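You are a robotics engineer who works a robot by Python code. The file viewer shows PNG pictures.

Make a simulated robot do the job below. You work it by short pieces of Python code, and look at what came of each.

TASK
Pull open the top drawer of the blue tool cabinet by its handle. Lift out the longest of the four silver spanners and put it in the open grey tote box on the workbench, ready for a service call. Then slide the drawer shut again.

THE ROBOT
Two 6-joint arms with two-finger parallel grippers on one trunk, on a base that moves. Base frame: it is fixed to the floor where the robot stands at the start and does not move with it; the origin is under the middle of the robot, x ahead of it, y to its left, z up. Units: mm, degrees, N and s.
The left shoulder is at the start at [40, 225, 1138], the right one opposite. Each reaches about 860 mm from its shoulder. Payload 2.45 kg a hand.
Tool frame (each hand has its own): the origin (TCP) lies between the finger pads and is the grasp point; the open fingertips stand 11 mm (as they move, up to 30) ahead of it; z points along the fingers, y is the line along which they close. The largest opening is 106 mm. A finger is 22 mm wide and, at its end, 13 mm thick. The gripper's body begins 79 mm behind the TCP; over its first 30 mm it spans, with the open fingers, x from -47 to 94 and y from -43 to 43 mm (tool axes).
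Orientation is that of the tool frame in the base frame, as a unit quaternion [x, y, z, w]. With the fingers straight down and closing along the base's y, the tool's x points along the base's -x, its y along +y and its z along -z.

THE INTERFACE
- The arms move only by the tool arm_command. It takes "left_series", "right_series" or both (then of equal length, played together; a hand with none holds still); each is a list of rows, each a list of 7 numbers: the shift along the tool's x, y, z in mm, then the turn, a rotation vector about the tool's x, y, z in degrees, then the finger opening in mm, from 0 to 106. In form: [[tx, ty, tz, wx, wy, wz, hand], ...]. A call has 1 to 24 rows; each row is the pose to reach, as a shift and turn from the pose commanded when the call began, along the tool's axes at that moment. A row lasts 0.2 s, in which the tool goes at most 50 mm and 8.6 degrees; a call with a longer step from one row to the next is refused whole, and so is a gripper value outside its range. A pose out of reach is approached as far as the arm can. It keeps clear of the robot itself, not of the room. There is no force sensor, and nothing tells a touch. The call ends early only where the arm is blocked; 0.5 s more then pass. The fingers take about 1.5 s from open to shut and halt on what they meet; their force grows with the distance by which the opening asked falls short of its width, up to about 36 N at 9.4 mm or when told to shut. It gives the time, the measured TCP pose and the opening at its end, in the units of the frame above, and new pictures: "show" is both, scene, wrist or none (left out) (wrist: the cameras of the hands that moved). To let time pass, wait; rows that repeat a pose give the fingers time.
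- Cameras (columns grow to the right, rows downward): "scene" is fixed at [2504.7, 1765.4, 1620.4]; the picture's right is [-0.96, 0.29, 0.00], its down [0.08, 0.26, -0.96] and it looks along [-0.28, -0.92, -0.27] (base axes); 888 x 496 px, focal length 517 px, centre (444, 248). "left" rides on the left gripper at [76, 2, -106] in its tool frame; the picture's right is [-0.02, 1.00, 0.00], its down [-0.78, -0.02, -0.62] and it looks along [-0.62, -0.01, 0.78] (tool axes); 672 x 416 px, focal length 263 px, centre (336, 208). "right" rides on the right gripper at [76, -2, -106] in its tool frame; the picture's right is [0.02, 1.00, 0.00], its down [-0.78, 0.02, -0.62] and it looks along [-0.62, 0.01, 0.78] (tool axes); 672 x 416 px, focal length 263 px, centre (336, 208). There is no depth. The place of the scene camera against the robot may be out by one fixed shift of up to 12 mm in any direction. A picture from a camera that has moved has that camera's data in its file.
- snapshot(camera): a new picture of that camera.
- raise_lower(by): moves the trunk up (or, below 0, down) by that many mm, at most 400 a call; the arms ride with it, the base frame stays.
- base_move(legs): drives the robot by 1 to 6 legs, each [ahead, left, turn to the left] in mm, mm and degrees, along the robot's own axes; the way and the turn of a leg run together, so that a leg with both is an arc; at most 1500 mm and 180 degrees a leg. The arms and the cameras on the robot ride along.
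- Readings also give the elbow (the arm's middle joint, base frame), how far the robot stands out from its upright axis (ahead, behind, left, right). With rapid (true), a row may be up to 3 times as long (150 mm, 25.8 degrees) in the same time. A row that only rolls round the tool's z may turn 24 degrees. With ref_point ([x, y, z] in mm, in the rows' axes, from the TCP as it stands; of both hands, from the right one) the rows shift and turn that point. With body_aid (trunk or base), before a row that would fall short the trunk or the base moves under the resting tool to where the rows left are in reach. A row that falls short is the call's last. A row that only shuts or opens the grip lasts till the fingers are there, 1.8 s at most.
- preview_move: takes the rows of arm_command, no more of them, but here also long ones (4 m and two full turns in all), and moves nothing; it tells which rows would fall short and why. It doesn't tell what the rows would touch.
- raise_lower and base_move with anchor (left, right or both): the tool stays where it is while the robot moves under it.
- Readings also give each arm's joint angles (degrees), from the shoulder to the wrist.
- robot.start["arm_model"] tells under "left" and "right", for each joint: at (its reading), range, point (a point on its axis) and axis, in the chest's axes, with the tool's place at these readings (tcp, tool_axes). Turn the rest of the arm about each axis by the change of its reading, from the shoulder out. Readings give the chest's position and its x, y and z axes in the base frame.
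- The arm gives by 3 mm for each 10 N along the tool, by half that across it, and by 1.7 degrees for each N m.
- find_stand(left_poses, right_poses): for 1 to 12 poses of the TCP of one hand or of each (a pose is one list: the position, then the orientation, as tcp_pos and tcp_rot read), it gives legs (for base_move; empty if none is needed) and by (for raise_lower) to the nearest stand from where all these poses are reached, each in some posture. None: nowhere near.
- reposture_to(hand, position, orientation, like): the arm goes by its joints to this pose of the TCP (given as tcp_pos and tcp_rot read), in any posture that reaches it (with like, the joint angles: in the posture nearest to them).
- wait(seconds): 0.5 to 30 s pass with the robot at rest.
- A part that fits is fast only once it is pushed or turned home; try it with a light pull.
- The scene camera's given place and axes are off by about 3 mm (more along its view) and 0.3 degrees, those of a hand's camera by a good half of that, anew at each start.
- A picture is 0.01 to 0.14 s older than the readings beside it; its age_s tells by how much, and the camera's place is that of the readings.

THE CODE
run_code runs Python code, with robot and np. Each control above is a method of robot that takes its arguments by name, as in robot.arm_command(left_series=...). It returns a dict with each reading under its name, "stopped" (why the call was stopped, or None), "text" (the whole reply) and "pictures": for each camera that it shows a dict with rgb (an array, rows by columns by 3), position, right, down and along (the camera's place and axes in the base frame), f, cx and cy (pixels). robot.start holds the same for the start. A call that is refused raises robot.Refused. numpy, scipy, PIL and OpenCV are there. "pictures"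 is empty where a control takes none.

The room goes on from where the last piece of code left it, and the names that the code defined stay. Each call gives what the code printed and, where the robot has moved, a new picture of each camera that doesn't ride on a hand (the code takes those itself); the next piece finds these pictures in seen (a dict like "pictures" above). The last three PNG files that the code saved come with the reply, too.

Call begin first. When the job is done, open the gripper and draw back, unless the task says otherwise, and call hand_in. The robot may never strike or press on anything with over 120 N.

Request:
begin()

```text
The code runs in /workdir/runs/start0.
clock: 0.0
left_tcp_pos: [473.2, 202.7, 1138.7]
left_tcp_rot: [0.0, 1.0, 0.001, 0.0]
left_finger_gap: 106.1
left_joint angles: [162.3, -3.7, 0.0, 92.8, 3.7, -69.5, -0.2]
left_elbow: [166.3, 204.4, 1436.6]
right_tcp_pos: [511.2, -224.7, 1125.9]
right_tcp_rot: [0.001, 1.0, 0.0, 0.0]
right_finger_gap: 106.1
right_joint angles: [155.0, 0.0, 0.0, 84.5, -0.1, -70.4, 0.1]
right_elbow: [203.8, -226.5, 1419.1]
trunk travel left (down, up): [-250.0, 255.0]
robot x, y, heading: [0.3, -2.3, 0.2]
stands out: [559.0, 333.0, 390.0, 388.0]
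chest position: [-0.5, -0.4, 1138.3]
chest axes: [[1.0, 0.0, 0.0], [0.0, 1.0, 0.0], [0.0, 0.0, 1.0]]
at 0 s; pictures: scene
```

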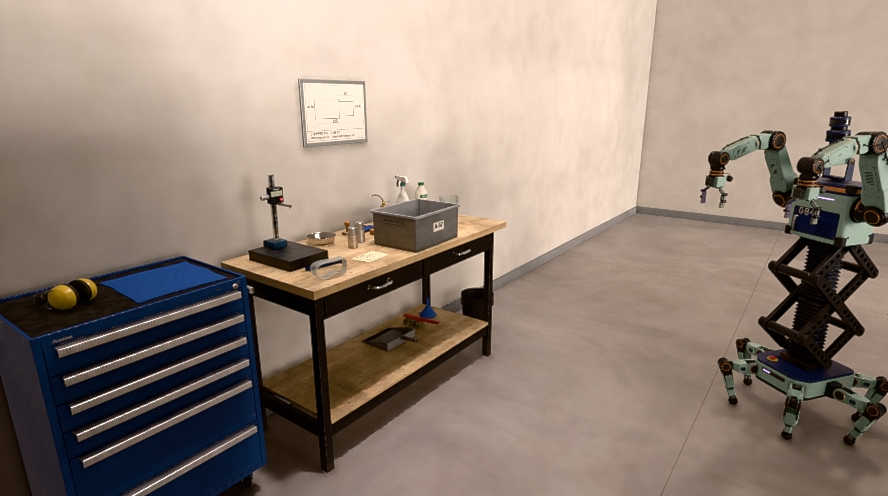

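```python
import numpy as np, json
from PIL import Image
s=robot.start
for k,v in s.items():
    if k not in('pictures',): print(k, v if k!='arm_model' else json.dumps(v))
for k,p in s['pictures'].items():
    print(k,{a:b for a,b in p.items() if a!='rgb'})
im=Image.fromarray(s['pictures']['scene']['rgb'])
im.crop((0,160,300,496)).resize((1200,1344),Image.LANCZOS).save('a.png')
im.crop((210,150,520,350)).resize((1550,1000),Image.LANCZOS).save('b.png')
r=robot.snapshot(camera='left');print(r.keys()); 
Image.fromarray(r['pictures']['left']['rgb']).save('c.png')
```

```text
stopped None
text clock: 0.0
left_tcp_pos: [473.2, 202.7, 1138.7]
left_tcp_rot: [0.0, 1.0, 0.001, 0.0]
left_finger_gap: 106.1
left_joint angles: [162.3, -3.7, 0.0, 92.8, 3.7, -69.5, -0.2]
left_elbow: [166.3, 204.4, 1436.6]
right_tcp_pos: [511.2, -224.7, 1125.9]
right_tcp_rot: [0.001, 1.0, 0.0, 0.0]
right_finger_gap: 106.1
right_joint angles: [155.0, 0.0, 0.0, 84.5, -0.1, -70.4, 0.1]
right_elbow: [203.8, -226.5, 1419.1]
trunk travel left (down, up): [-250.0, 255.0]
robot x, y, heading: [0.3, -2.3, 0.2]
stands out: [559.0, 333.0, 390.0, 388.0]
chest position: [-0.5, -0.4, 1138.3]
chest axes: [[1.0, 0.0, 0.0], [0.0, 1.0, 0.0], [0.0, 0.0, 1.0]]
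clock 0.0
left_tcp_pos [473.2, 202.7, 1138.7]
left_tcp_rot [0.0, 1.0, 0.001, 0.0]
left_finger_gap 106.1
left_joint angles [162.3, -3.7, 0.0, 92.8, 3.7, -69.5, -0.2]
left_elbow [166.3, 204.4, 1436.6]
right_tcp_pos [511.2, -224.7, 1125.9]
right_tcp_rot [0.001, 1.0, 0.0, 0.0]
right_finger_gap 106.1
right_joint angles [155.0, 0.0, 0.0, 84.5, -0.1, -70.4, 0.1]
right_elbow [203.8, -226.5, 1419.1]
trunk travel left (down, up) [-250.0, 255.0]
robot x, y, heading [0.3, -2.3, 0.2]
stands out [559.0, 333.0, 390.0, 388.0]
chest position [-0.5, -0.4, 1138.3]
chest axes [[1.0, 0.0, 0.0], [0.0, 1.0, 0.0], [0.0, 0.0, 1.0]]
arm_model {"left": {"at": [162.32, -3.65, 0.0, 92.75, 3.71, -69.54, -0.22], "range": [[-66.0, 170.0], [-23.0, 147.0], [0.0, 0.0], [2.0, 144.0], [-164.0, 164.0], [-115.0, 115.0], [-172.0, 172.0]], "point": [[40.0, 155.0, 0.0], [40.0, 225.0, 0.0], [69.6, 218.8, 92.7], [167.1, 204.3, 300.0], [272.0, 202.7, 292.9], [472.7, 203.3, 218.2], [472.7, 203.3, 163.2]], "axis": [[0.0, -1.0, 0.0], [-0.9528, 0.0, 0.3037], [0.0, 0.0, 0.0], [0.0194, 0.998, 0.0607], [-0.9371, -0.0031, 0.349], [0.0032, -1.0, -0.0001], [-0.0005, -0.0001, 1.0]], "slides": [false, false, false, false, false, false, false], "tcp": [472.8, 203.3, 1.2], "tool_axes": [[-1.0, 0.0005, -0.0005], [0.0005, 1.0, 0.0001], [0.0005, 0.0001, -1.0]]}, "right": {"at": [154.97, 0.03, 0.0, 84.5, -0.06, -70.44, 0.11], "range": [[-66.0, 170.0], [-23.0, 147.0], [0.0, 0.0], [2.0, 144.0], [-164.0, 164.0], [-115.0, 115.0], [-172.0, 172.0]], "point": [[40.0, -155.0, 0.0], [40.0, -225.0, 0.0], [81.3, -225.1, 88.4], [204.7, -225.2, 281.9], [309.7, -225.2, 276.5], [511.5, -225.2, 204.9], [511.5, -225.3, 149.9]], "axis": [[0.0, -1.0, 0.0], [0.9061, 0.0, -0.4231], [0.0, 0.0, 0.0], [0.0002, 1.0, 0.0005], [0.9424, -0.0001, -0.3344], [0.0001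, -1.0, 0.0005], [0.0005, -0.0005, -1.0]], "slides": [false, false, false, false, false, false, false], "tcp": [511.6, -225.3, -12.1], "tool_axes": [[-1.0, 0.0017, -0.0005], [0.0017, 1.0, -0.0005], [0.0005, -0.0005, -1.0]]}}
scene {'position': array([2504.7, 1765.4, 1620.4]), 'right': array([-0.9556,  0.2945,  0.    ]), 'down': array([ 0.0803,  0.2606, -0.9621]), 'along': array([-0.2834, -0.9194, -0.2727]), 'f': 516.6, 'cx': 444.0, 'cy': 248.0, 'age_s': 0.083}
right {'position': array([ 435.2, -226.2, 1232.2]), 'right': array([-0.0207,  0.9998,  0.0011]), 'down': array([0.7831, 0.0155, 0.6217]), 'along': array([ 0.6216,  0.0137, -0.7832]), 'f': 263.3, 'cx': 336.0, 'cy': 208.0, 'age_s': 0.078}
left {'position': array([ 395.4,  205.5, 1244.5]), 'right': array([0.0221, 0.9998, 0.0016]), 'down': array([ 0.7825, -0.0182,  0.6223]), 'along': array([ 0.6223, -0.0125, -0.7828]), 'f': 263.3, 'cx': 336.0, 'cy': 208.0, 'age_s': 0.101}
dict_keys(['stopped', 'text', 'taken', 'pictures'])
at 0 s; pictures: a.png, b.png, c.png
```

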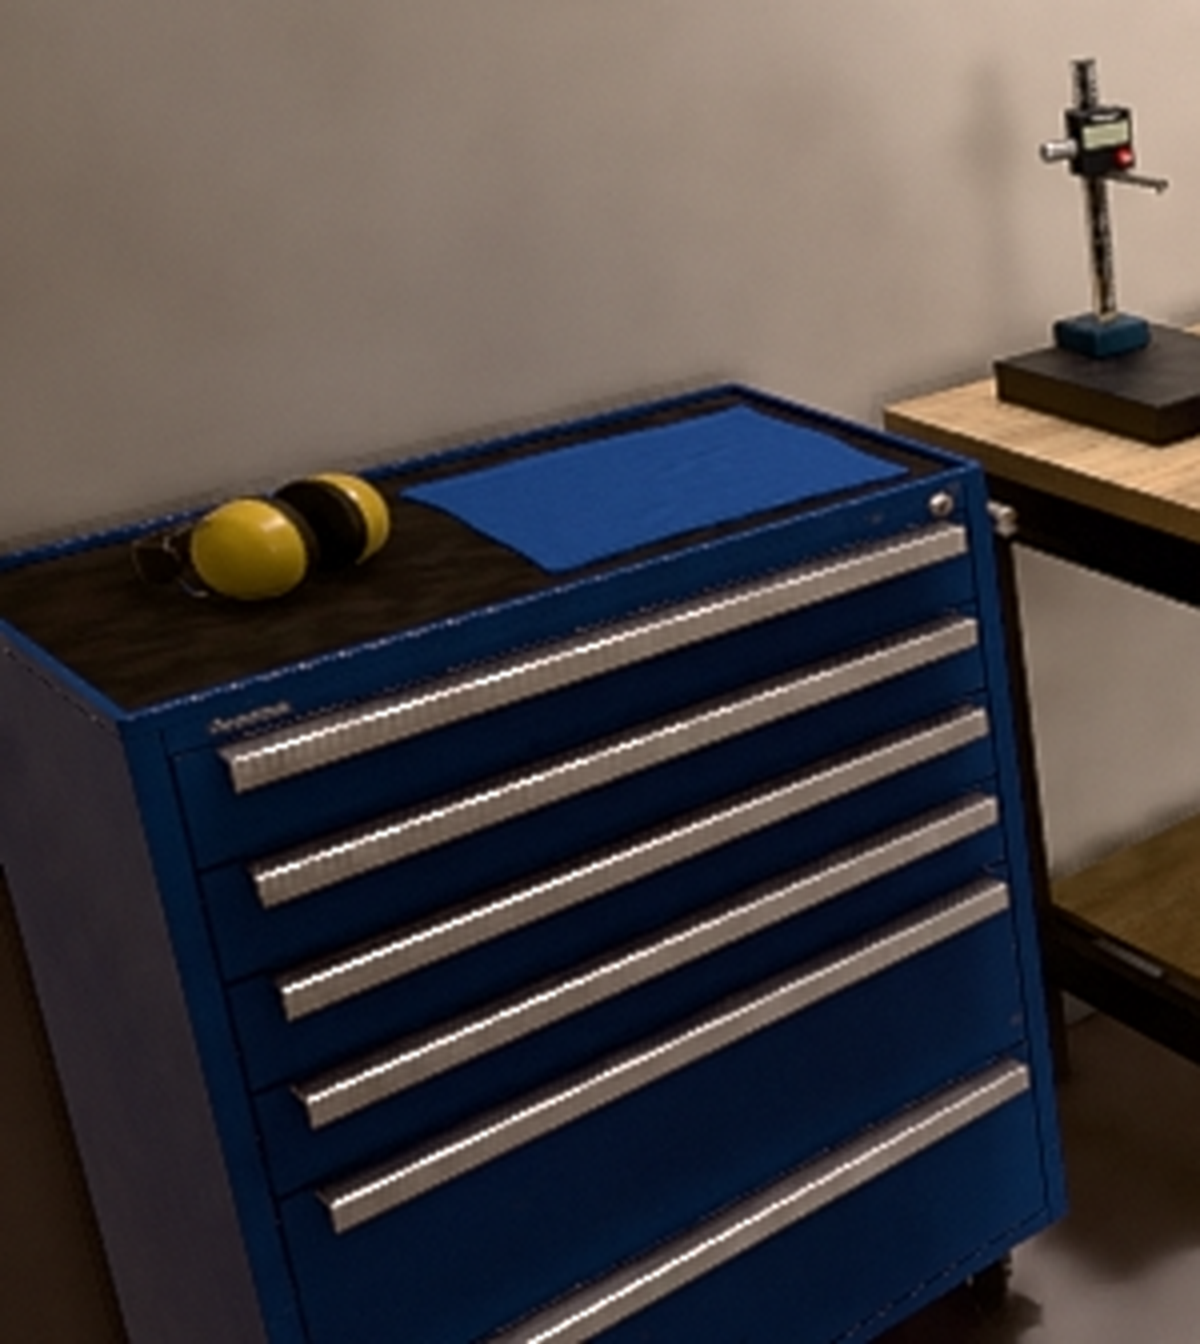

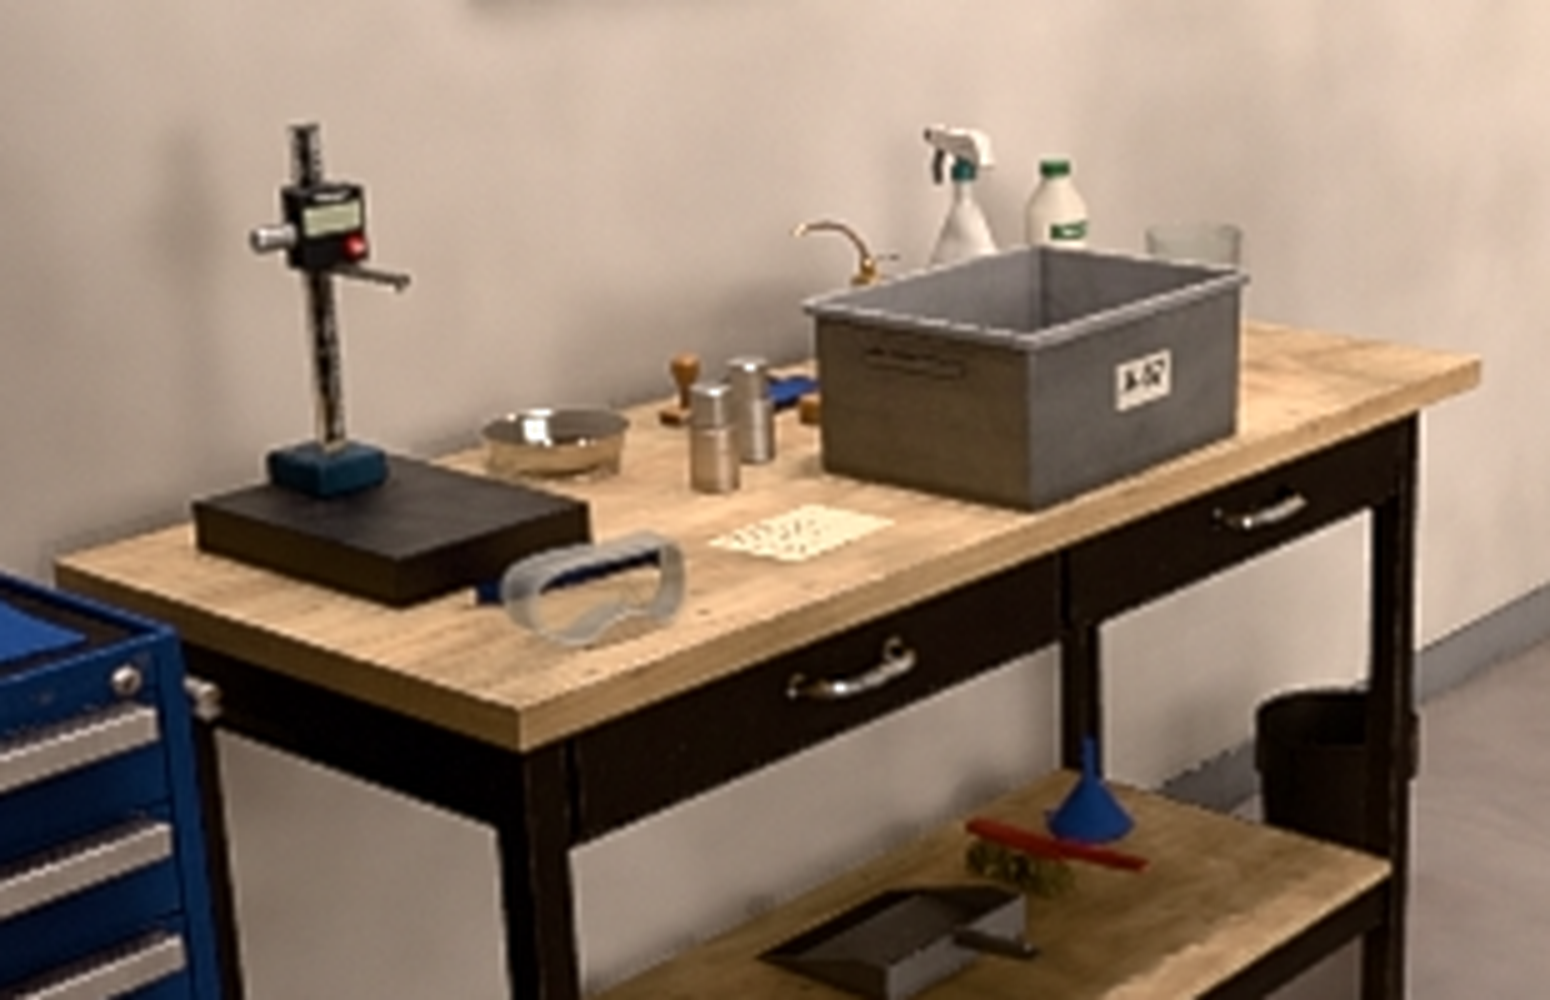

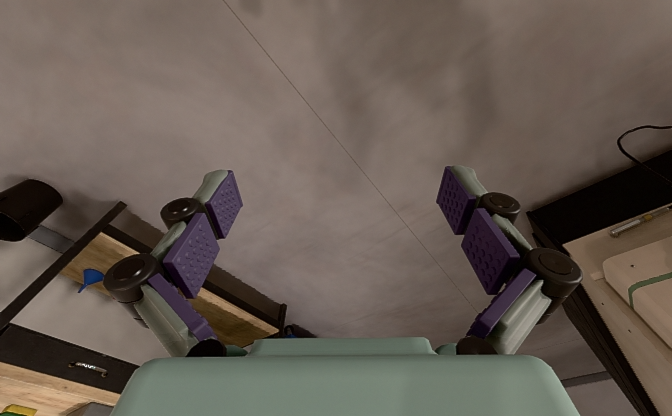

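```python
from scipy.spatial.transform import Rotation as R
np.set_printoptions(precision=1,suppress=True)
def ray(p,u,v):
    d=np.array(p['along'])+np.array(p['right'])*(u-p['cx'])/p['f']+np.array(p['down'])*(v-p['cy'])/p['f']
    return np.array(p['position'],float),d/np.linalg.norm(d)
def onz(p,u,v,z):
    o,d=ray(p,u,v); return o+d*(z-o[2])/d[2]
def onplane(p,u,v,pt,n):
    o,d=ray(p,u,v); return o+d*(np.dot(np.array(pt)-o,n))/np.dot(d,n)
def proj(p,X):
    X=np.array(X)-p['position']; z=X@p['along']
    return np.array([p['cx']+p['f']*(X@p['right'])/z,p['cy']+p['f']*(X@p['down'])/z])
def tri(obs):
    A=np.zeros((3,3));b=np.zeros(3)
    for p,u,v in obs:
        o,d=ray(p,u,v);M=np.eye(3)-np.outer(d,d);A+=M;b+=M@o
    X=np.linalg.solve(A,b)
    return X,[np.round(proj(p,X)-[u,v],1) for p,u,v in obs]
S0=s['pictures']['scene']
for n,uv in dict(leg1=(328,471),leg2=(487,356),wall1=(637,212),wall2=(500,285),caster=(247,490)).items(): print(n,onz(S0,*uv,0))
for z in (850,900,950):
    print(z,[onz(S0,*uv,z) for uv in [(314,292),(506,222),(221,262)]])
for z in (850,900,950,1000):
    print(z,[onz(S0,*uv,z) for uv in [(31,340),(245,276),(183,256)]])
Image.fromarray(s['pictures']['right']['rgb'][::-1,::-1]).resize((1344,832)).save('a.png')
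Image.fromarray(s['pictures']['left']['rgb'][::-1,::-1]).resize((1344,832)).save('b.png')
```

```text
leg1 [2424.2 -290.8    0. ]
leg2 [ 1320.9 -1108.6     0. ]
wall1 [-2585.3 -4754.9     0. ]
wall2 [  696.3 -2355.8     0. ]
caster [2770.4 -272.2    0. ]
850 [array([2426.3, -344.6,  850. ]), array([ 1123.4, -1316.4,   850. ]), array([2843.2, -914.9,  850. ])]
900 [array([2431.4, -207.7,  900. ]), array([ 1213. , -1116.4,   900. ]), array([2821.2, -740.9,  900. ])]
950 [array([2436.5,  -70.7,  950. ]), array([1302.7, -916.4,  950. ]), array([2799.3, -567. ,  950. ])]
850 [array([3363.3, -157.7,  850. ]), array([2715.9, -650.6,  850. ]), array([ 3042.2, -1085.2,   850. ])]
900 [array([3307.6,  -32.9,  900. ]), array([2702.2, -493.8,  900. ]), array([3007.3, -900.2,  900. ])]
950 [array([3251.8,   91.9,  950. ]), array([2688.5, -337. ,  950. ]), array([2972.4, -715.2,  950. ])]
1000 [array([3196.1,  216.7, 1000. ]), array([2674.8, -180.2, 1000. ]), array([2937.5, -530.2, 1000. ])]
at 0 s; pictures: a.png, b.png
```

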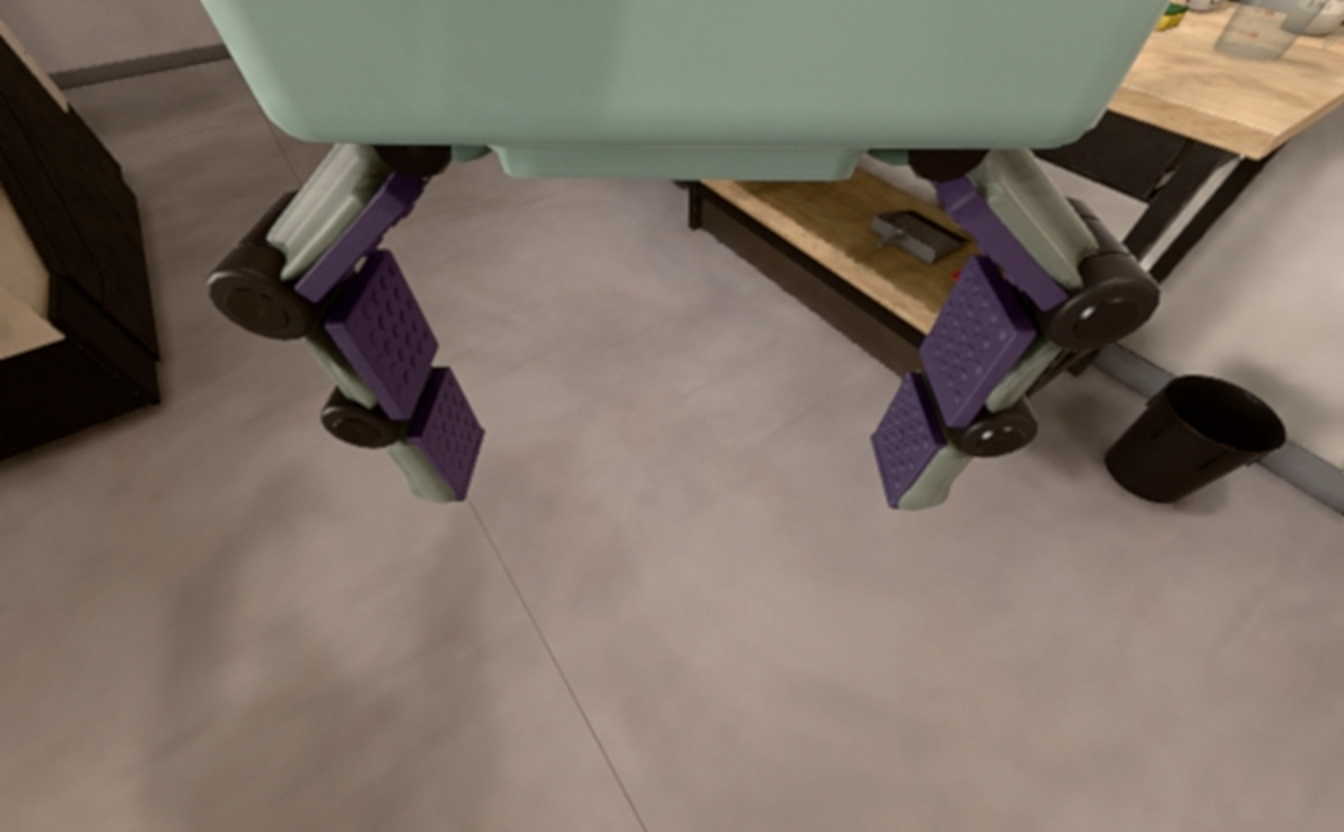

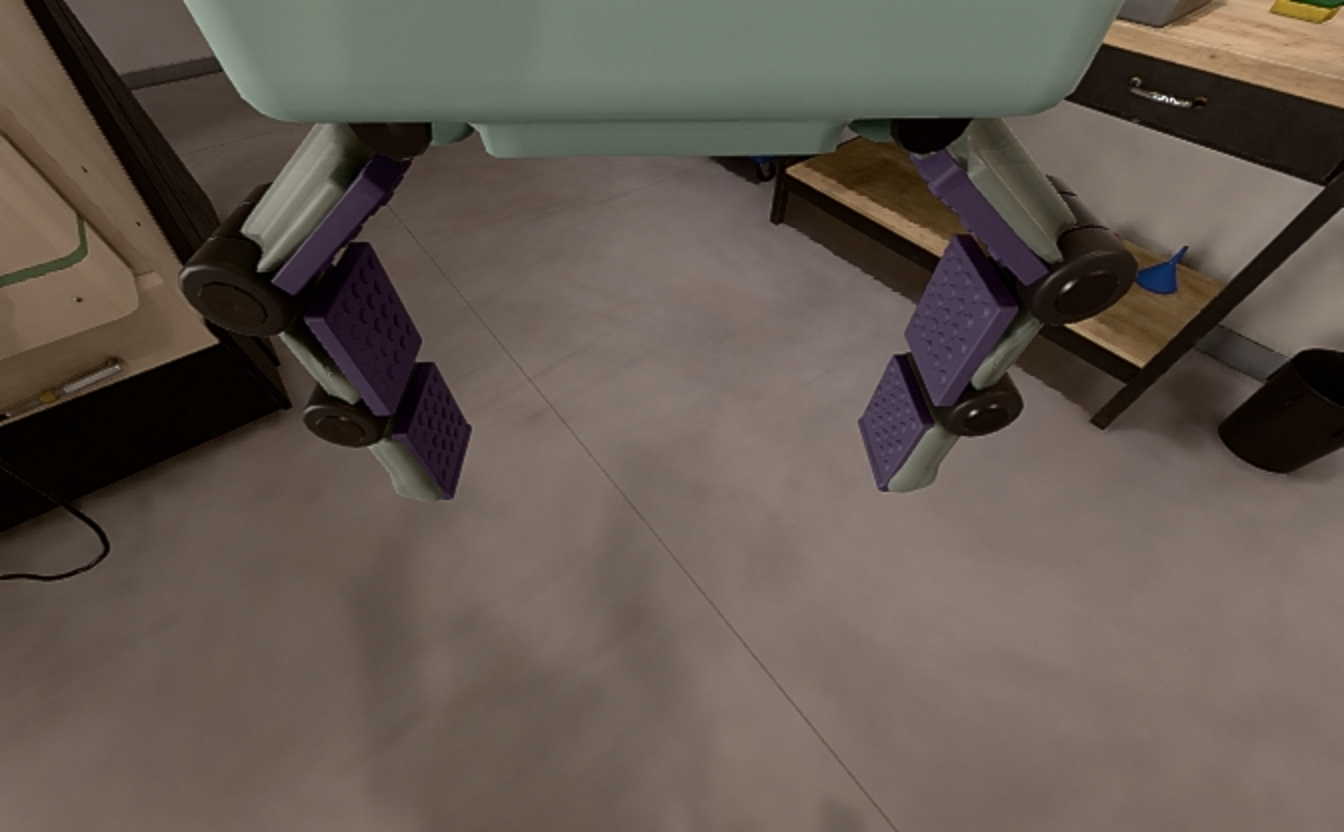

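```python
L0=s['pictures']['left'];R0=s['pictures']['right']
def fl(u,v,k=2): return (671.5-u/k+0.25,415.5-v/k+0.25)
print('left table leg',onz(L0,*fl(288,407),0),onz(R0,*fl(158,402),0), onz(L0,*fl(278,362),0),onz(R0,*fl(158,358),0))
print('bench legs',onz(L0,*fl(777,223),0),onz(R0,*fl(694,229),0),onz(L0,*fl(1100,427),0))
print('caster',onz(L0,*fl(766,181),0))
print('edge',onz(L0,*fl(0,530),0),onz(R0,*fl(0,462),0))
print('tabletop corner',tri([(L0,*fl(220,342)),(R0,*fl(63,338))]))
print('wall',onz(L0,*fl(130,88),0),onz(L0,*fl(222,70),0),onz(R0,*fl(55,88),0),onz(R0,*fl(225,60),0))
print('line',onz(L0,*fl(895,830),0),onz(L0,*fl(400,220),0))
for z in (60,100,140): print(onz(S0,266,463,z))
```

```text
left table leg [1445.4 1359.2    0. ] [1434.7 1364.4    0. ] [1639.8 1474.9    0. ] [1620.3 1482.3    0. ]
bench legs [2420. -286.    0.] [2404.4 -277.7    0. ] [ 1311.6 -1082.6     0. ]
caster [2773.3 -286.5    0. ]
edge [1048.  1925.9    0. ] [1209.9 1669.5    0. ]
tabletop corner (array([1367.8, 1300.5,  336.8]), [array([-0.3, -1.1]), array([0.3, 1.2])])
wall [3968.7 3376.5    0. ] [4246.  2970.3    0. ] [3815.6 3495.4    0. ] [4284.8 2736.9    0. ]
line [ 392.5 -207.5    0. ] [2483.  1326.4    0. ]
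[2688.5 -349.8   60. ]
[2683.8 -295.5  100. ]
[2679.1 -241.3  140. ]
at 0 s; pictures: none, as the robot has not moved
```

```python
def brief(r):
    for k in ('stopped','clock','left_tcp_pos','left_tcp_rot','left_finger_gap','left_joint angles','right_tcp_pos','right_tcp_rot','right_finger_gap','right_joint angles','robot x, y, heading','trunk travel left (down, up)','stands out'):
        if k in r: print(k,r[k])
E=np.array([0.803,0.596,0]);E/=np.linalg.norm(E);N=np.array([-E[1],E[0],0]);Z=np.array([0,0,1.])
tgt=2335*E-800*N;print(tgt)
a=np.degrees(np.arctan2(tgt[1],tgt[0]));d=np.linalg.norm(tgt)
r=robot.base_move(legs=[[0,0,a-0.2],[d/2,0,0],[d/2,0,0],[0,0,-53.4-a]]);print(r['text']);last=r
```

```text
[2351.8  749.3    0. ]
clock: 41.7
left_tcp_pos: [2790.1, 483.0, 1140.8]
left_tcp_rot: [0.44, 0.898, 0.0, 0.001]
left_finger_gap: 106.1
left_joint angles: [162.3, -3.6, 0.0, 92.7, 3.7, -69.6, -0.2]
left_elbow: [2603.3, 725.8, 1435.7]
right_tcp_pos: [2475.2, 188.2, 1126.6]
right_tcp_rot: [0.439, 0.898, -0.001, 0.0]
right_finger_gap: 106.1
right_joint angles: [155.0, 0.0, 0.0, 84.6, -0.1, -70.4, 0.1]
right_elbow: [2287.7, 432.4, 1420.9]
trunk travel left (down, up): [-250.0, 255.0]
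robot x, y, heading: [2339.3, 730.0, -52.2]
stands out: [559.0, 345.0, 389.0, 390.0]
chest position: [2338.6, 729.5, 1138.3]
chest axes: [[0.6147, -0.7888, -0.0008], [0.7888, 0.6147, 0.0012], [-0.0005, -0.0014, 1.0]]
at 42 s; pictures: scene
```

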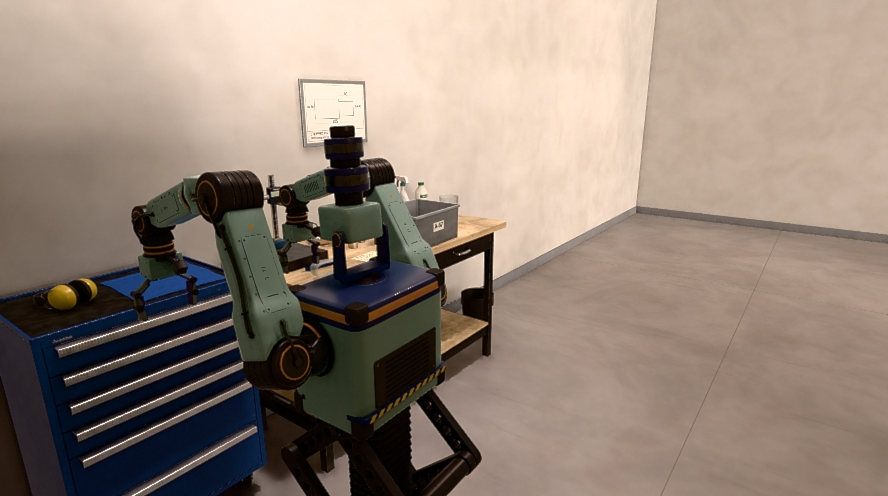

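```python
import cv2
def pose(h,r=None):
    r=r or last
    return np.array(r[h+'_tcp_pos'],float),R.from_quat(r[h+'_tcp_rot'])
GAP={'left':106,'right':106}
def mkrows(p0,R0_,p1,R1,g0,g1,step=40,astep=7,nmin=1):
    dp=R0_.inv().apply(p1-p0);dw=(R0_.inv()*R1).as_rotvec(degrees=True)
    n=int(max(nmin,np.ceil(np.linalg.norm(dp)/step),np.ceil(np.linalg.norm(dw)/astep)))
    return [list(map(float,np.r_[dp*i/n,dw*i/n,g1])) for i in range(1,n+1)]
def move(h,p1=None,R1=None,g=None,step=40,astep=7,quiet=False,**kw):
    global last
    p0,R0_=pose(h)
    p1=p0 if p1 is None else np.array(p1,float);R1=R0_ if R1 is None else R1
    if g is not None: GAP[h]=g
    for it in range(10):
        p0,R0_=pose(h)
        rows=mkrows(p0,R0_,p1,R1,GAP[h],GAP[h],step,astep)
        r=robot.arm_command(**{h+'_series':rows[:24]},**kw);last=r
        if r['stopped'] or len(rows)<=24: break
    p,Rr=pose(h)
    if not quiet or r['stopped']: print(h,'->',p,'room',room(p),'err',p-p1,'ang %.1f'%np.degrees((Rr.inv()*R1).magnitude()),'gap',r[h+'_finger_gap'],'stopped',r['stopped'],'J',r[h+'_joint angles'])
    return r
def room(p): return np.array([np.dot(p,E),np.dot(p,N),p[2]])
def W(e,n,z): return e*E+n*N+z*Z
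def frame(zax,xhint):
    z=np.array(zax,float);z/=np.linalg.norm(z);x=np.array(xhint,float);x-=z*(x@z);x/=np.linalg.norm(x)
    return R.from_matrix(np.c_[x,np.cross(z,x),z])
def pitchR(a): # a=0 fingers down, 90 = fingers toward the wall; camera below/behind
    a=np.radians(a);return frame(-np.cos(a)*Z-np.sin(a)*N,np.cos(a)*N-np.sin(a)*Z)
def snap(c,fn=None,flip=True,k=2):
    p=robot.snapshot(camera=c)['pictures'][c]
    if fn:
        a=p['rgb'][::-1,::-1] if flip else p['rgb']
        Image.fromarray(a).resize((a.shape[1]*k,a.shape[0]*k),Image.BICUBIC).save(fn)
    return p
for h in ('left','right'): print(room(pose(h)[0]))
move('left',W(2520,-1330,1080),pitchR(40));move('right',W(2130,-1330,1080),pitchR(40))
L1=snap('left','a.png');R1=snap('right','b.png')
```

```text
[ 2528.3 -1275.   1140.8]
[ 2099.7 -1324.1  1126.6]
left -> [2816.5  434.4 1079. ] room [ 2520.5 -1329.8  1079. ] err [ 0.3  0.5 -1. ] ang 0.2 gap 106.1 stopped None J [166.7, -8.4, 0.0, 121.6, 50.7, -7.6, -44.6]
right -> [2501.7  202.  1080.5] room [ 2129.2 -1328.8  1080.5] err [-1.3  0.5  0.5] ang 0.2 gap 106.1 stopped None J [168.4, -10.0, 0.0, 123.5, 50.3, -7.1, -41.1]
at 46 s; pictures: scene, a.png, b.png
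```

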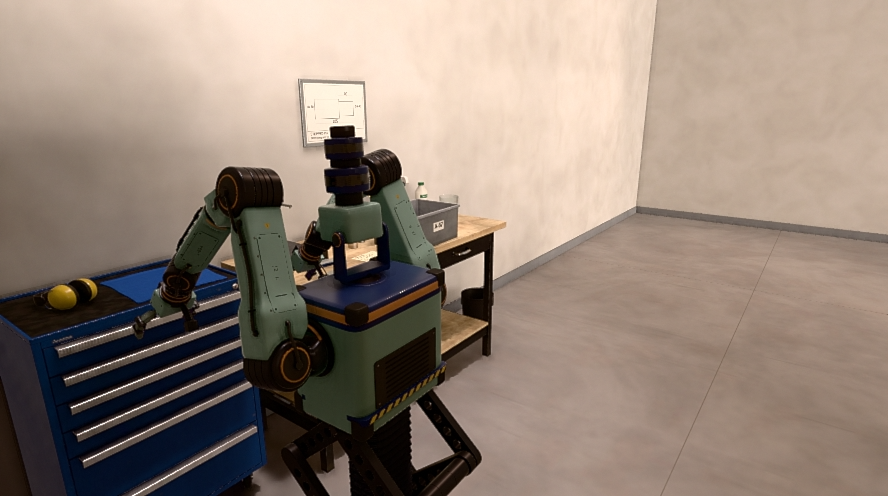

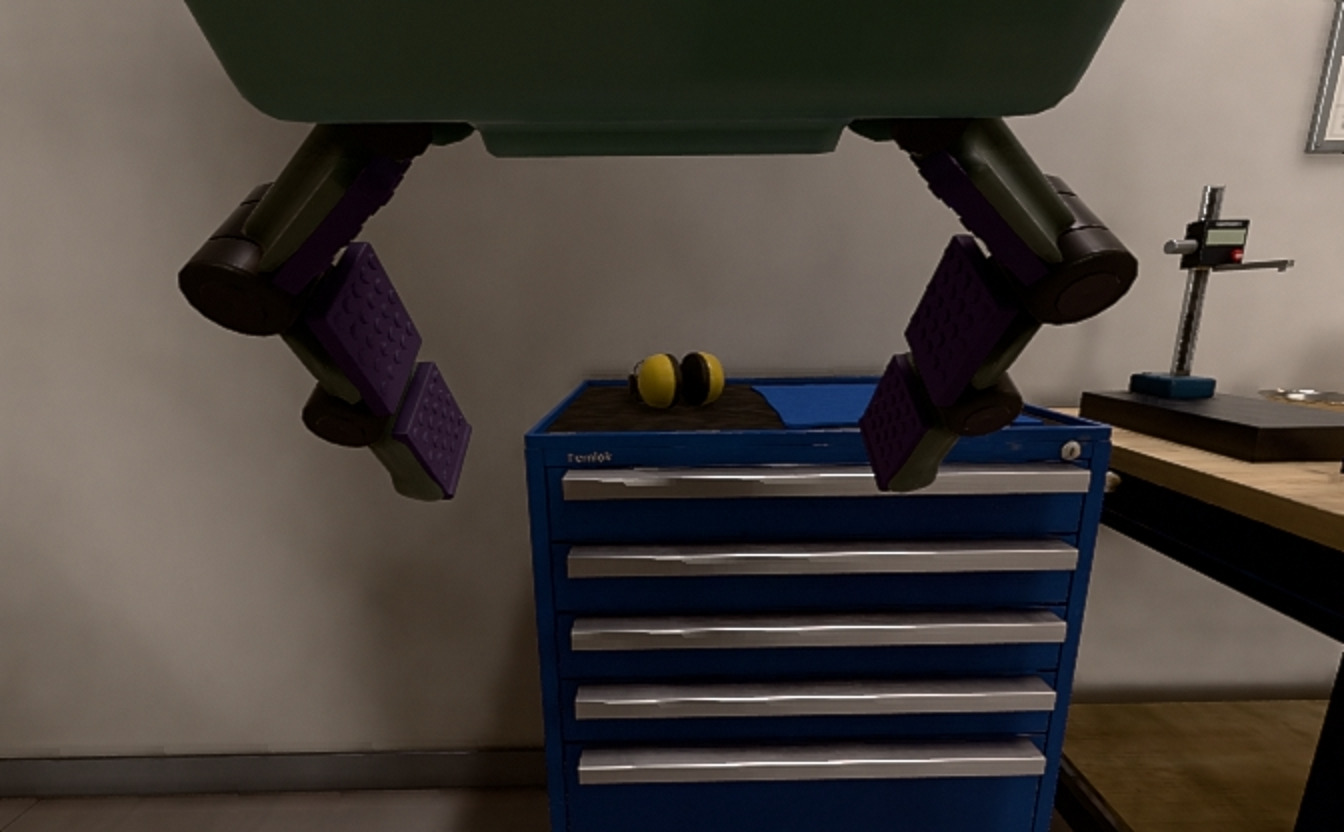

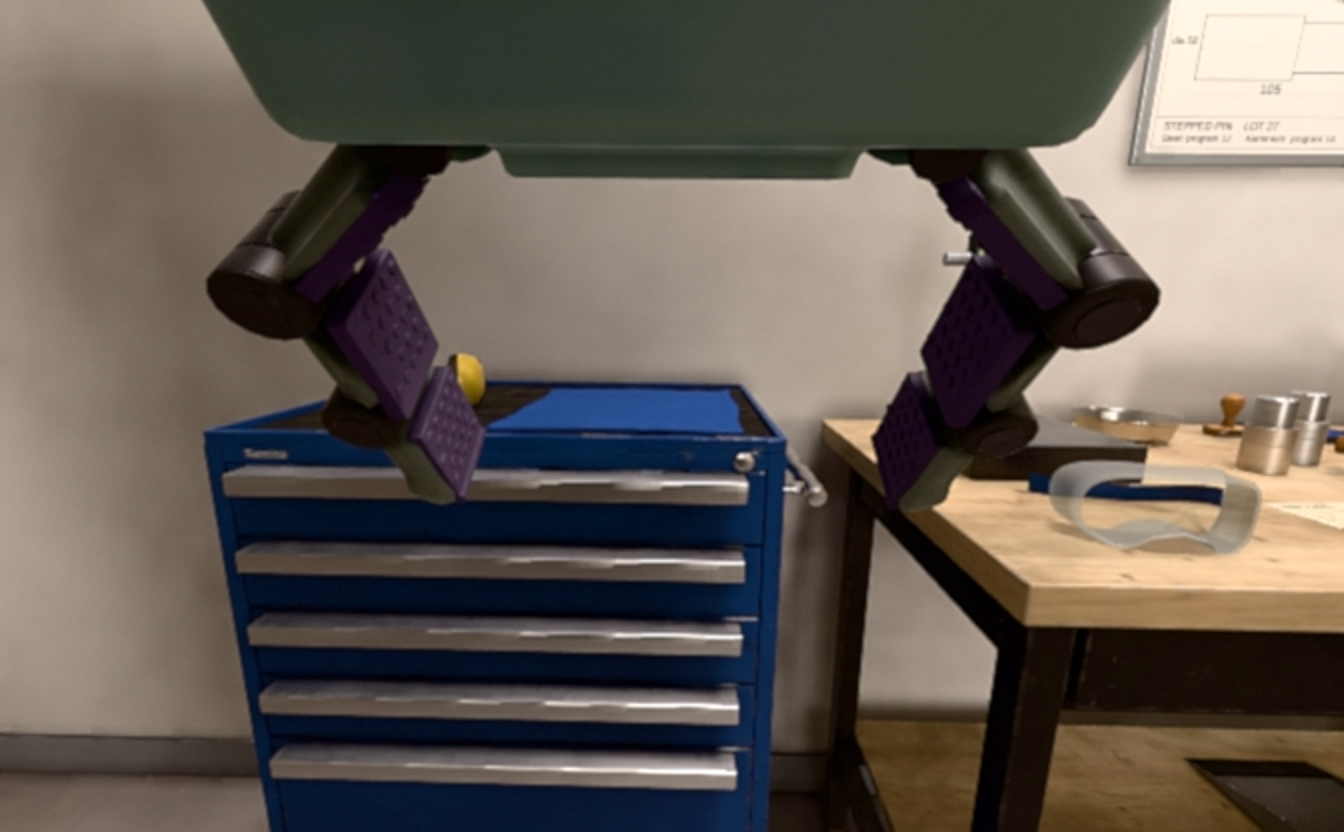

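```python
def T(name,obs):
    X,res=tri(obs);print(name,'room',room(X),'res',res);return X
T('topL',[(L1,*fl(525,435)),(R1,*fl(204,432)),(S0,30.5,340)])
T('topR',[(L1,*fl(1112,427)),(R1,*fl(786,440)),(S0,245,276)])
T('backR',[(R1,*fl(742,384)),(S0,183,256)])
T('h1 L bot',[(L1,*fl(564,500)),(R1,*fl(224,497)),(S0,59,358)])
T('h1 R bot',[(L1,*fl(1088,492)),(R1,*fl(747,505)),(S0,241.5,297.5)])
T('h1 L top',[(L1,*fl(563,478)),(R1,*fl(223,475)),(S0,57.5,350.5)])
T('h1 R top',[(L1,*fl(1089,471)),(R1,*fl(748,483)),(S0,241,291.5)])
T('h2 L bot',[(L1,*fl(569,578)),(R1,*fl(237,573)),(S0,65.5,387)])
T('h2 R bot',[(L1,*fl(1076,569)),(R1,*fl(744,584)),(S0,244,320.5)])
T('h5 L bot',[(L1,*fl(580,784)),(R1,*fl(271,779)),(S0,84,468)])
T('h5 R bot',[(L1,*fl(1044,775)),(R1,*fl(736,790)),(S0,252,386)])
T('bench corner',[(R1,*fl(1029,587)),(S0,314.5,291.5)])
T('bench back corner',[(R1,*fl(823,420)),(S0,221,262)])
T('lock',[(L1,*fl(1071,451)),(R1,*fl(744,461)),(S0,235,286)])
```

```text
topL room [ 2683.1 -1794.6   969.2] res [array([-0.3,  0.1]), array([-0.5,  2.8]), array([0.4, 2.5])]
topR room [ 2000.8 -1799.3   968.8] res [array([1.3, 1. ]), array([-0.6,  2.4]), array([0.8, 2. ])]
backR room [ 1996.4 -2275.5   966.1] res [array([-0.5,  1.1]), array([-0.2,  1.1])]
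h1 L bot room [ 2636.3 -1757.    904.3] res [array([0.4, 0.4]), array([-0.9,  3.2]), array([1.1, 2.7])]
h1 R bot room [ 2049.4 -1759.7   903.9] res [array([0.5, 1.2]), array([-0.2,  2.9]), array([0.8, 2.3])]
h1 L top room [ 2636.  -1759.2   928.5] res [array([0.1, 0.2]), array([-0.7,  2.8]), array([0.7, 2.3])]
h1 R top room [ 2048.  -1763.4   927.3] res [array([0.2, 1.2]), array([-0.5,  2.4]), array([0.4, 2.1])]
h2 L bot room [ 2635.7 -1756.2   811.2] res [array([0.5, 0.6]), array([-0.7,  2.9]), array([1.4, 2.4])]
h2 R bot room [ 2051.2 -1755.8   811.6] res [array([-0.2,  1. ]), array([0.6, 3.5]), array([1.1, 2.4])]
h5 L bot room [ 2634.4 -1753.6   532.9] res [array([-0.2,  0.1]), array([0. , 3.6]), array([1.8, 2. ])]
h5 R bot room [ 2054.1 -1748.3   537.7] res [array([-1.8,  0.8]), array([1.8, 3.1]), array([0.9, 1.9])]
bench corner room [ 1924.6 -1487.2   957.7] res [array([3.4, 3.1]), array([1.1, 0.6])]
bench back corner room [ 1824.3 -2279.2   893.4] res [array([-0.6,  1.3]), array([-0.2,  1.3])]
lock room [ 2049.6 -1793.7   943.2] res [array([1.1, 1.5]), array([-0.4,  2. ]), array([0.9, 2.1])]
at 46 s; pictures: none, as the robot has not moved
```

```python
RH=frame(-N,E)   # level, camera on the left side
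RH2=frame(-N,-E)
def P(p,Rr): return list(map(float,np.r_[p,Rr.as_quat()]))
for Rr in (RH,RH2):
    r=robot.find_stand(left_poses=[P(W(2400,n,916),Rr) for n in (-1765,-1600,-1400,-1300)]);print(r['text'])
def prev(h,*poses):
    p0,R0_=pose(h)
    rows=[list(map(float,np.r_[R0_.inv().apply(p-p0),(R0_.inv()*Rr).as_rotvec(degrees=True),GAP[h]])) for p,Rr in poses]
    print(robot.preview_move(**{h+'_series':rows})['text'])
prev('left',(W(2520,-1450,950),RH),(W(2400,-1580,916),RH),(W(2400,-1200,916),RH))
prev('left',(W(2520,-1450,950),RH2),(W(2400,-1580,916),RH2),(W(2400,-1200,916),RH2))
print(room(np.r_[last['robot x, y, heading'][:2],0]))
```

```text
legs: [[375.0, -300.0, 0.0]]
by: 100.0
legs: [[375.0, -300.0, 0.0]]
by: 100.0
left hand would fall short: row 1, 2, 3 (row 1: joint 4 at its end (1 is at the shoulder); short by 148.0 mm and 84.0 degrees; no clear posture reaches the last pose from here; it does with the base -71.0 mm ahead and -71.0 to the left and the trunk moved by 150.0; with body_aid the robot looks for a place from which the rows are in reach)
left hand would fall short: row 1, 2, 3 (row 1: joint 4 at its end (1 is at the shoulder); short by 64.0 mm and 36.0 degrees; no clear posture reaches the last pose from here; it does with the base -71.0 mm ahead and -71.0 to the left and the trunk moved by 150.0; with body_aid the robot looks for a place from which the rows are in reach)
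[2313.5 -808.     0. ]
at 46 s; pictures: scene
```

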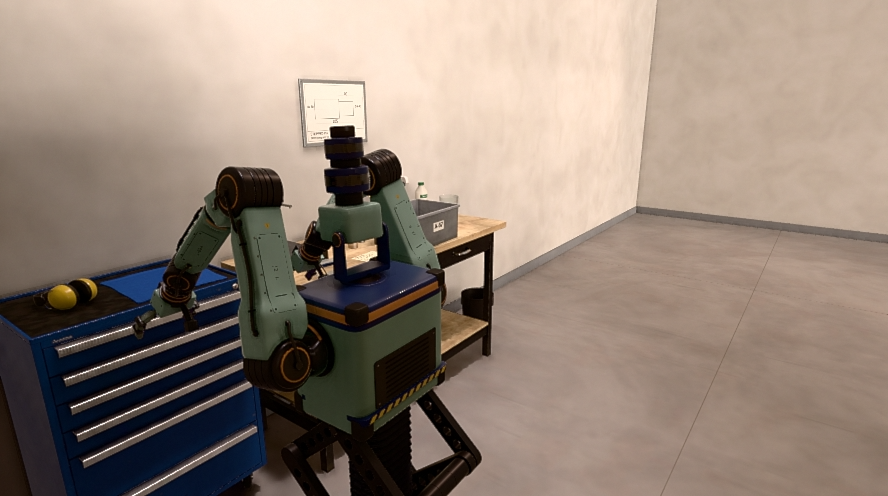

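```python
def goto(e,n,hd=-53.4,**kw):
    global last
    x,y,h=last['robot x, y, heading'];t=W(e,n,0)[:2]-[x,y];a=np.radians(h)
    leg=[float(t@[np.cos(a),np.sin(a)]),float(t@[-np.sin(a),np.cos(a)]),float(hd-h)]
    last=robot.base_move(legs=[leg],**kw)
    print('leg',np.array(leg),'-> base room',room(np.r_[last['robot x, y, heading'][:2],0]),last['robot x, y, heading'][2],last['stopped'])
    return last
goto(2313,-970)
print(room(pose('left')[0]),room(pose('right')[0]))
prev('left',(W(2560,-1600,1000),pitchR(70)),(W(2620,-1650,930),RH))
prev('left',(W(2560,-1600,1000),pitchR(70)),(W(2620,-1650,930),RH2))
```

```text
leg [161.9  -3.9  -1.2] -> base room [2308.8 -973.     0. ] -53.3 None
[ 2509.7 -1498.1  1077.6] [ 2117.7 -1488.5  1080.2]
left hand would fall short: row 1, 2 (row 1: the arm can't take that pose from this posture; short by 132.0 mm and 29.0 degrees; another posture of the arm reaches the last pose; with body_aid the robot looks for a place from which the rows are in reach)
left hand would fall short: row 1, 2 (row 1: the arm can't take that pose from this posture; short by 132.0 mm and 29.0 degrees; another posture of the arm reaches the last pose; with body_aid the robot looks for a place from which the rows are in reach)
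at 49 s; pictures: scene
```

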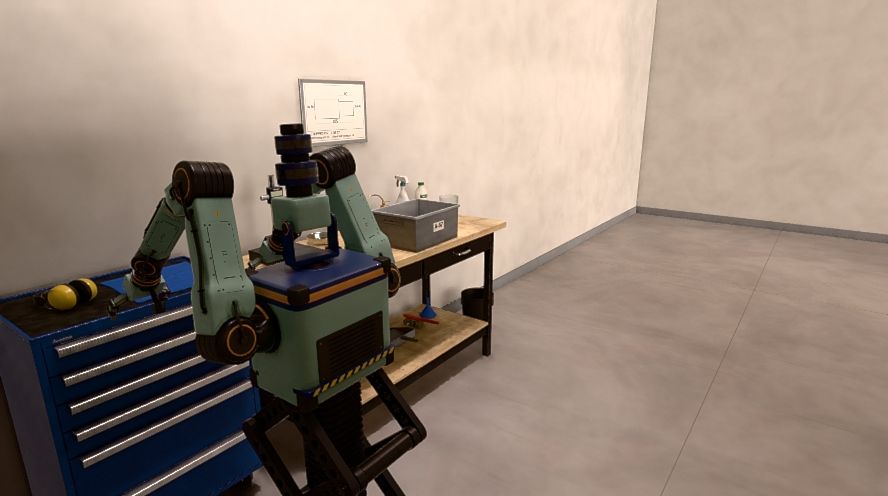

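```python
from scipy.optimize import least_squares
AM=robot.start['arm_model']
def fk(h,q,pts=False):
    m=AM[h];Rt=np.eye(3);t=np.zeros(3);out=[]
    for i in range(7):
        ax=np.array(m['axis'][i]);p=np.array(m['point'][i])
        out.append(Rt@p+t)
        if not ax.any(): continue
        Ri=R.from_rotvec(ax/np.linalg.norm(ax)*np.radians(q[i]-m['at'][i])).as_matrix()
        t=t+Rt@(p-Ri@p);Rt=Rt@Ri
    p=Rt@np.array(m['tcp'])+t;M=Rt@np.array(m['tool_axes']).T
    return (p,M,out) if pts else (p,M)
def chest(r=None):
    r=r or last;return np.array(r['chest position']),np.array(r['chest axes']).T
def ik(h,p,Rr,q0,ch=None):
    c,C=ch or chest();pc=C.T@(p-c);Mc=C.T@Rr.as_matrix();idx=[0,1,3,4,5,6]
    rg=np.array(AM[h]['range'])[idx]
    def f(x):
        q=np.zeros(7);q[idx]=x;pp,M=fk(h,q)
        return np.r_[pp-pc,R.from_matrix(M.T@Mc).as_rotvec()*300]
    so=least_squares(f,np.clip(np.array(q0)[idx],rg[:,0]+.01,rg[:,1]-.01),bounds=(rg[:,0],rg[:,1]))
    q=np.zeros(7);q[idx]=so.x;return q,np.linalg.norm(so.fun)
def iks(h,p,Rr,ch=None,n=25):
    rg=np.array(AM[h]['range']);rs=np.random.RandomState(0);out=[]
    for i in range(n):
        q,e=ik(h,p,Rr,rs.uniform(rg[:,0],rg[:,1]),ch)
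        if e<1 and not any(np.abs(q-o).max()<2 for o in out): out.append(q)
    return out
c,C=chest();print(C@fk('left',last['left_joint angles'])[0]+c,pose('left')[0])
for nm,Rr in (('RH',RH),('RH2',RH2)):
  for e,n in ((2620,-1650),(2480,-1765),(2480,-1580),(2480,-1380)):
    print(nm,e,n,iks('left',W(e,n,916),Rr))
```

```text
[2907.8  292.6 1077.9] [2908.1  292.8 1077.6]
RH 2620 -1650 [array([108.8,  13.8,   0. ,  93. , -13.7,  74.2, -90.8])]
RH 2480 -1765 [array([ 97.3,  -6.7,   0. ,  60. ,   8.2,  53. , -94.2])]
RH 2480 -1580 [array([112. , -13.6,   0. , 109. ,  12.5,  86.6, -85.7])]
RH 2480 -1380 []
RH2 2620 -1650 [array([108.8,  13.8,   0. ,  93. , -13.7,  74.2,  89.2])]
RH2 2480 -1765 [array([97.3, -6.7,  0. , 60. ,  8.2, 53. , 85.8])]
RH2 2480 -1580 [array([112. , -13.6,   0. , 109. ,  12.5,  86.6,  94.3])]
RH2 2480 -1380 []
at 49 s; pictures: none, as the robot has not moved
```

```python
c,C=chest()
for dz in (-150,-75,0,80):
  for off in (225,280):
    print('dz',dz,'off',off)
    q=np.array([100,0,0,70,0,60,-90.])
    for n in (-1775,-1580,-1450,-1380,-1330,-1280):
        q,e=ik('left',W(2309+off,n,916),RH,q,(c+[0,0,dz],C));print('  ',n,q,round(e,1))
```

```text
dz -150 off 225
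   -1775 [118.2  -0.7   0.   72.4   0.7  44.3 -90.2] 0.0
   -1580 [138.5  -1.6   0.  122.7   1.   74.3 -89.1] 0.0
   -1450 [141.2  -3.5   0.  144.    2.2  93.8 -87.2] 20.7
   -1380 [128.   -5.5   0.  144.    5.3 112.2 -85.2] 80.9
   -1330 [121.9 -23.    0.  144.   27.1 115.  -68.1] 118.1
   -1280 [119.6 -23.    0.  144.   29.1 115.  -67.2] 158.6
dz -150 off 280
   -1775 [117.9   6.3   0.   71.6  -8.2  43.9 -87.1] 0.0
   -1580 [139.1  15.7   0.  121.9 -10.9  72.2 -98.7] 0.0
   -1450 [ 145.6   38.8    0.   144.   -21.8   83.  -120.7] 15.3
   -1380 [ 144.7   76.8    0.   144.   -44.    67.8 -145.6] 72.8
   -1330 [ 134.3   90.2    0.   144.   -63.4   67.3 -148. ] 105.7
   -1280 [ 115.7   90.1    0.   144.   -82.7   80.  -143.9] 128.7
dz -75 off 225
   -1775 [108.   -0.7   0.   67.    0.7  49.1 -90.3] 0.0
   -1580 [125.1  -1.4   0.  117.9   1.   82.9 -89.4] 0.0
   -1450 [125.4  -2.8   0.  141.7   2.2 106.4 -87.8] 0.0
   -1380 [117.8 -18.    0.  144.   20.3 115.  -73. ] 43.4
   -1330 [114.4 -23.    0.  144.   27.9 115.  -67.5] 82.3
   -1280 [111.5 -23.    0.  144.   30.  115.  -66.5] 125.4
dz -75 off 280
   -1775 [107.7   5.9   0.   66.2  -7.7  48.7 -86.8] 0.0
   -1580 [125.5  13.9   0.  117.1 -11.6  81.1 -96.4] 0.0
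   -1450 [ 127.7   30.2    0.   140.8  -23.9   98.3 -113.3] 0.0
   -1380 [ 119.3   44.     0.   144.   -41.1  104.4 -125.9] 32.8
   -1330 [ 109.7   54.8    0.   144.   -58.3  106.8 -134.5] 58.0
   -1280 [  98.6   65.2    0.   144.   -76.1  107.2 -141.6] 74.2
dz 0 off 225
   -1775 [ 96.1  -0.6   0.   57.2   0.6  51.2 -90.4] 0.0
   -1580 [111.7  -1.2   0.  110.    0.9  88.4 -89.7] 0.0
   -1450 [109.5  -2.    0.  132.2   1.9 112.8 -88.7] 0.0
   -1380 [109.5 -23.    0.  142.5  27.2 115.  -68.3] 33.2
   -1330 [107.8 -23.    0.  144.   28.2 115.  -67.1] 61.4
   -1280 [104.6 -23.    0.  144.   30.3 115.  -66. ] 101.1
dz 0 off 280
   -1775 [ 95.8   5.4   0.   56.2  -7.1  50.8 -86.1] 0.0
   -1580 [111.9  11.6   0.  109.2 -10.9  87.1 -93.9] 0.0
   -1450 [ 110.7   21.2    0.   131.4  -21.   108.2 -104.7] 0.0
   -1380 [ 106.7   33.6    0.   140.5  -36.5  115.  -118.5] 5.3
   -1330 [ 101.    46.3    0.   144.   -53.3  115.  -131.1] 10.9
   -1280 [  91.9   55.8    0.   144.   -69.5  115.  -139.3] 22.2
dz 80 off 225
   -1775 [ 79.7  -0.5   0.   37.6   0.5  48.  -90.5] 0.0
   -1580 [ 97.7  -0.9   0.   98.3   0.8  90.7 -89.9] 0.0
   -1450 [ 94.8  -1.3   0.  119.3   1.3 114.7 -89.4] 0.0
   -1380 [ 96.5 -12.1   0.  128.6  16.5 115.  -80.1] 46.9
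   -1330 [ 95.7 -23.    0.  134.5  31.4 115.  -69. ] 69.3
   -1280 [ 94.8 -23.    0.  138.4  32.  115.  -66.9] 98.7
dz 80 off 280
   -1775 [ 79.    4.8   0.   36.   -6.6  47.4 -84.7] 0.0
   -1580 [ 97.7   9.2   0.   97.6  -9.3  89.9 -91.3] 0.0
   -1450 [ 95.3  14.6   0.  118.6 -15.9 112.5 -97.6] 0.0
   -1380 [  94.5   27.8    0.   127.6  -33.7  115.  -109.8] 25.5
   -1330 [  91.7   40.5    0.   133.1  -50.4  115.  -121.8] 35.9
   -1280 [  86.3   50.5    0.   136.7  -64.4  115.  -131.2] 40.5
at 49 s; pictures: none, as the robot has not moved
```

```python
def repost(h,p,Rr,q0):
    global last
    q,e=ik(h,p,Rr,q0);print('ik',q,e)
    assert e<2
    last=robot.reposture_to(hand=h,position=list(map(float,p)),orientation=list(map(float,Rr.as_quat())),like=list(map(float,q)))
    pp,R_=pose(h);print(room(pp),pp-p,last['stopped'],last[h+'_joint angles'])
repost('left',W(2600,-1500,1000),RH,[120,10,0,120,-10,85,-95])
move('left',W(2660,-1640,916),RH)
L2=snap('left','a.png',flip=False)
```

```text
ik [ 130.4   27.3    0.   132.8  -20.6   89.1 -108.2] 2.941427287050961e-13
[ 2599.7 -1500.8   999.6] [ 0.2 -0.8 -0.4] None [130.3, 27.9, 0.0, 132.2, -21.3, 88.6, -108.3]
left -> [3113.7  270.5  916.2] room [ 2661.5 -1638.5   916.2] err [0.3 2.1 0.2] ang 0.2 gap 106.1 stopped None J [109.3, 21.2, 0.0, 92.7, -20.9, 73.0, -91.0]
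at 54 s; pictures: scene, a.png
```

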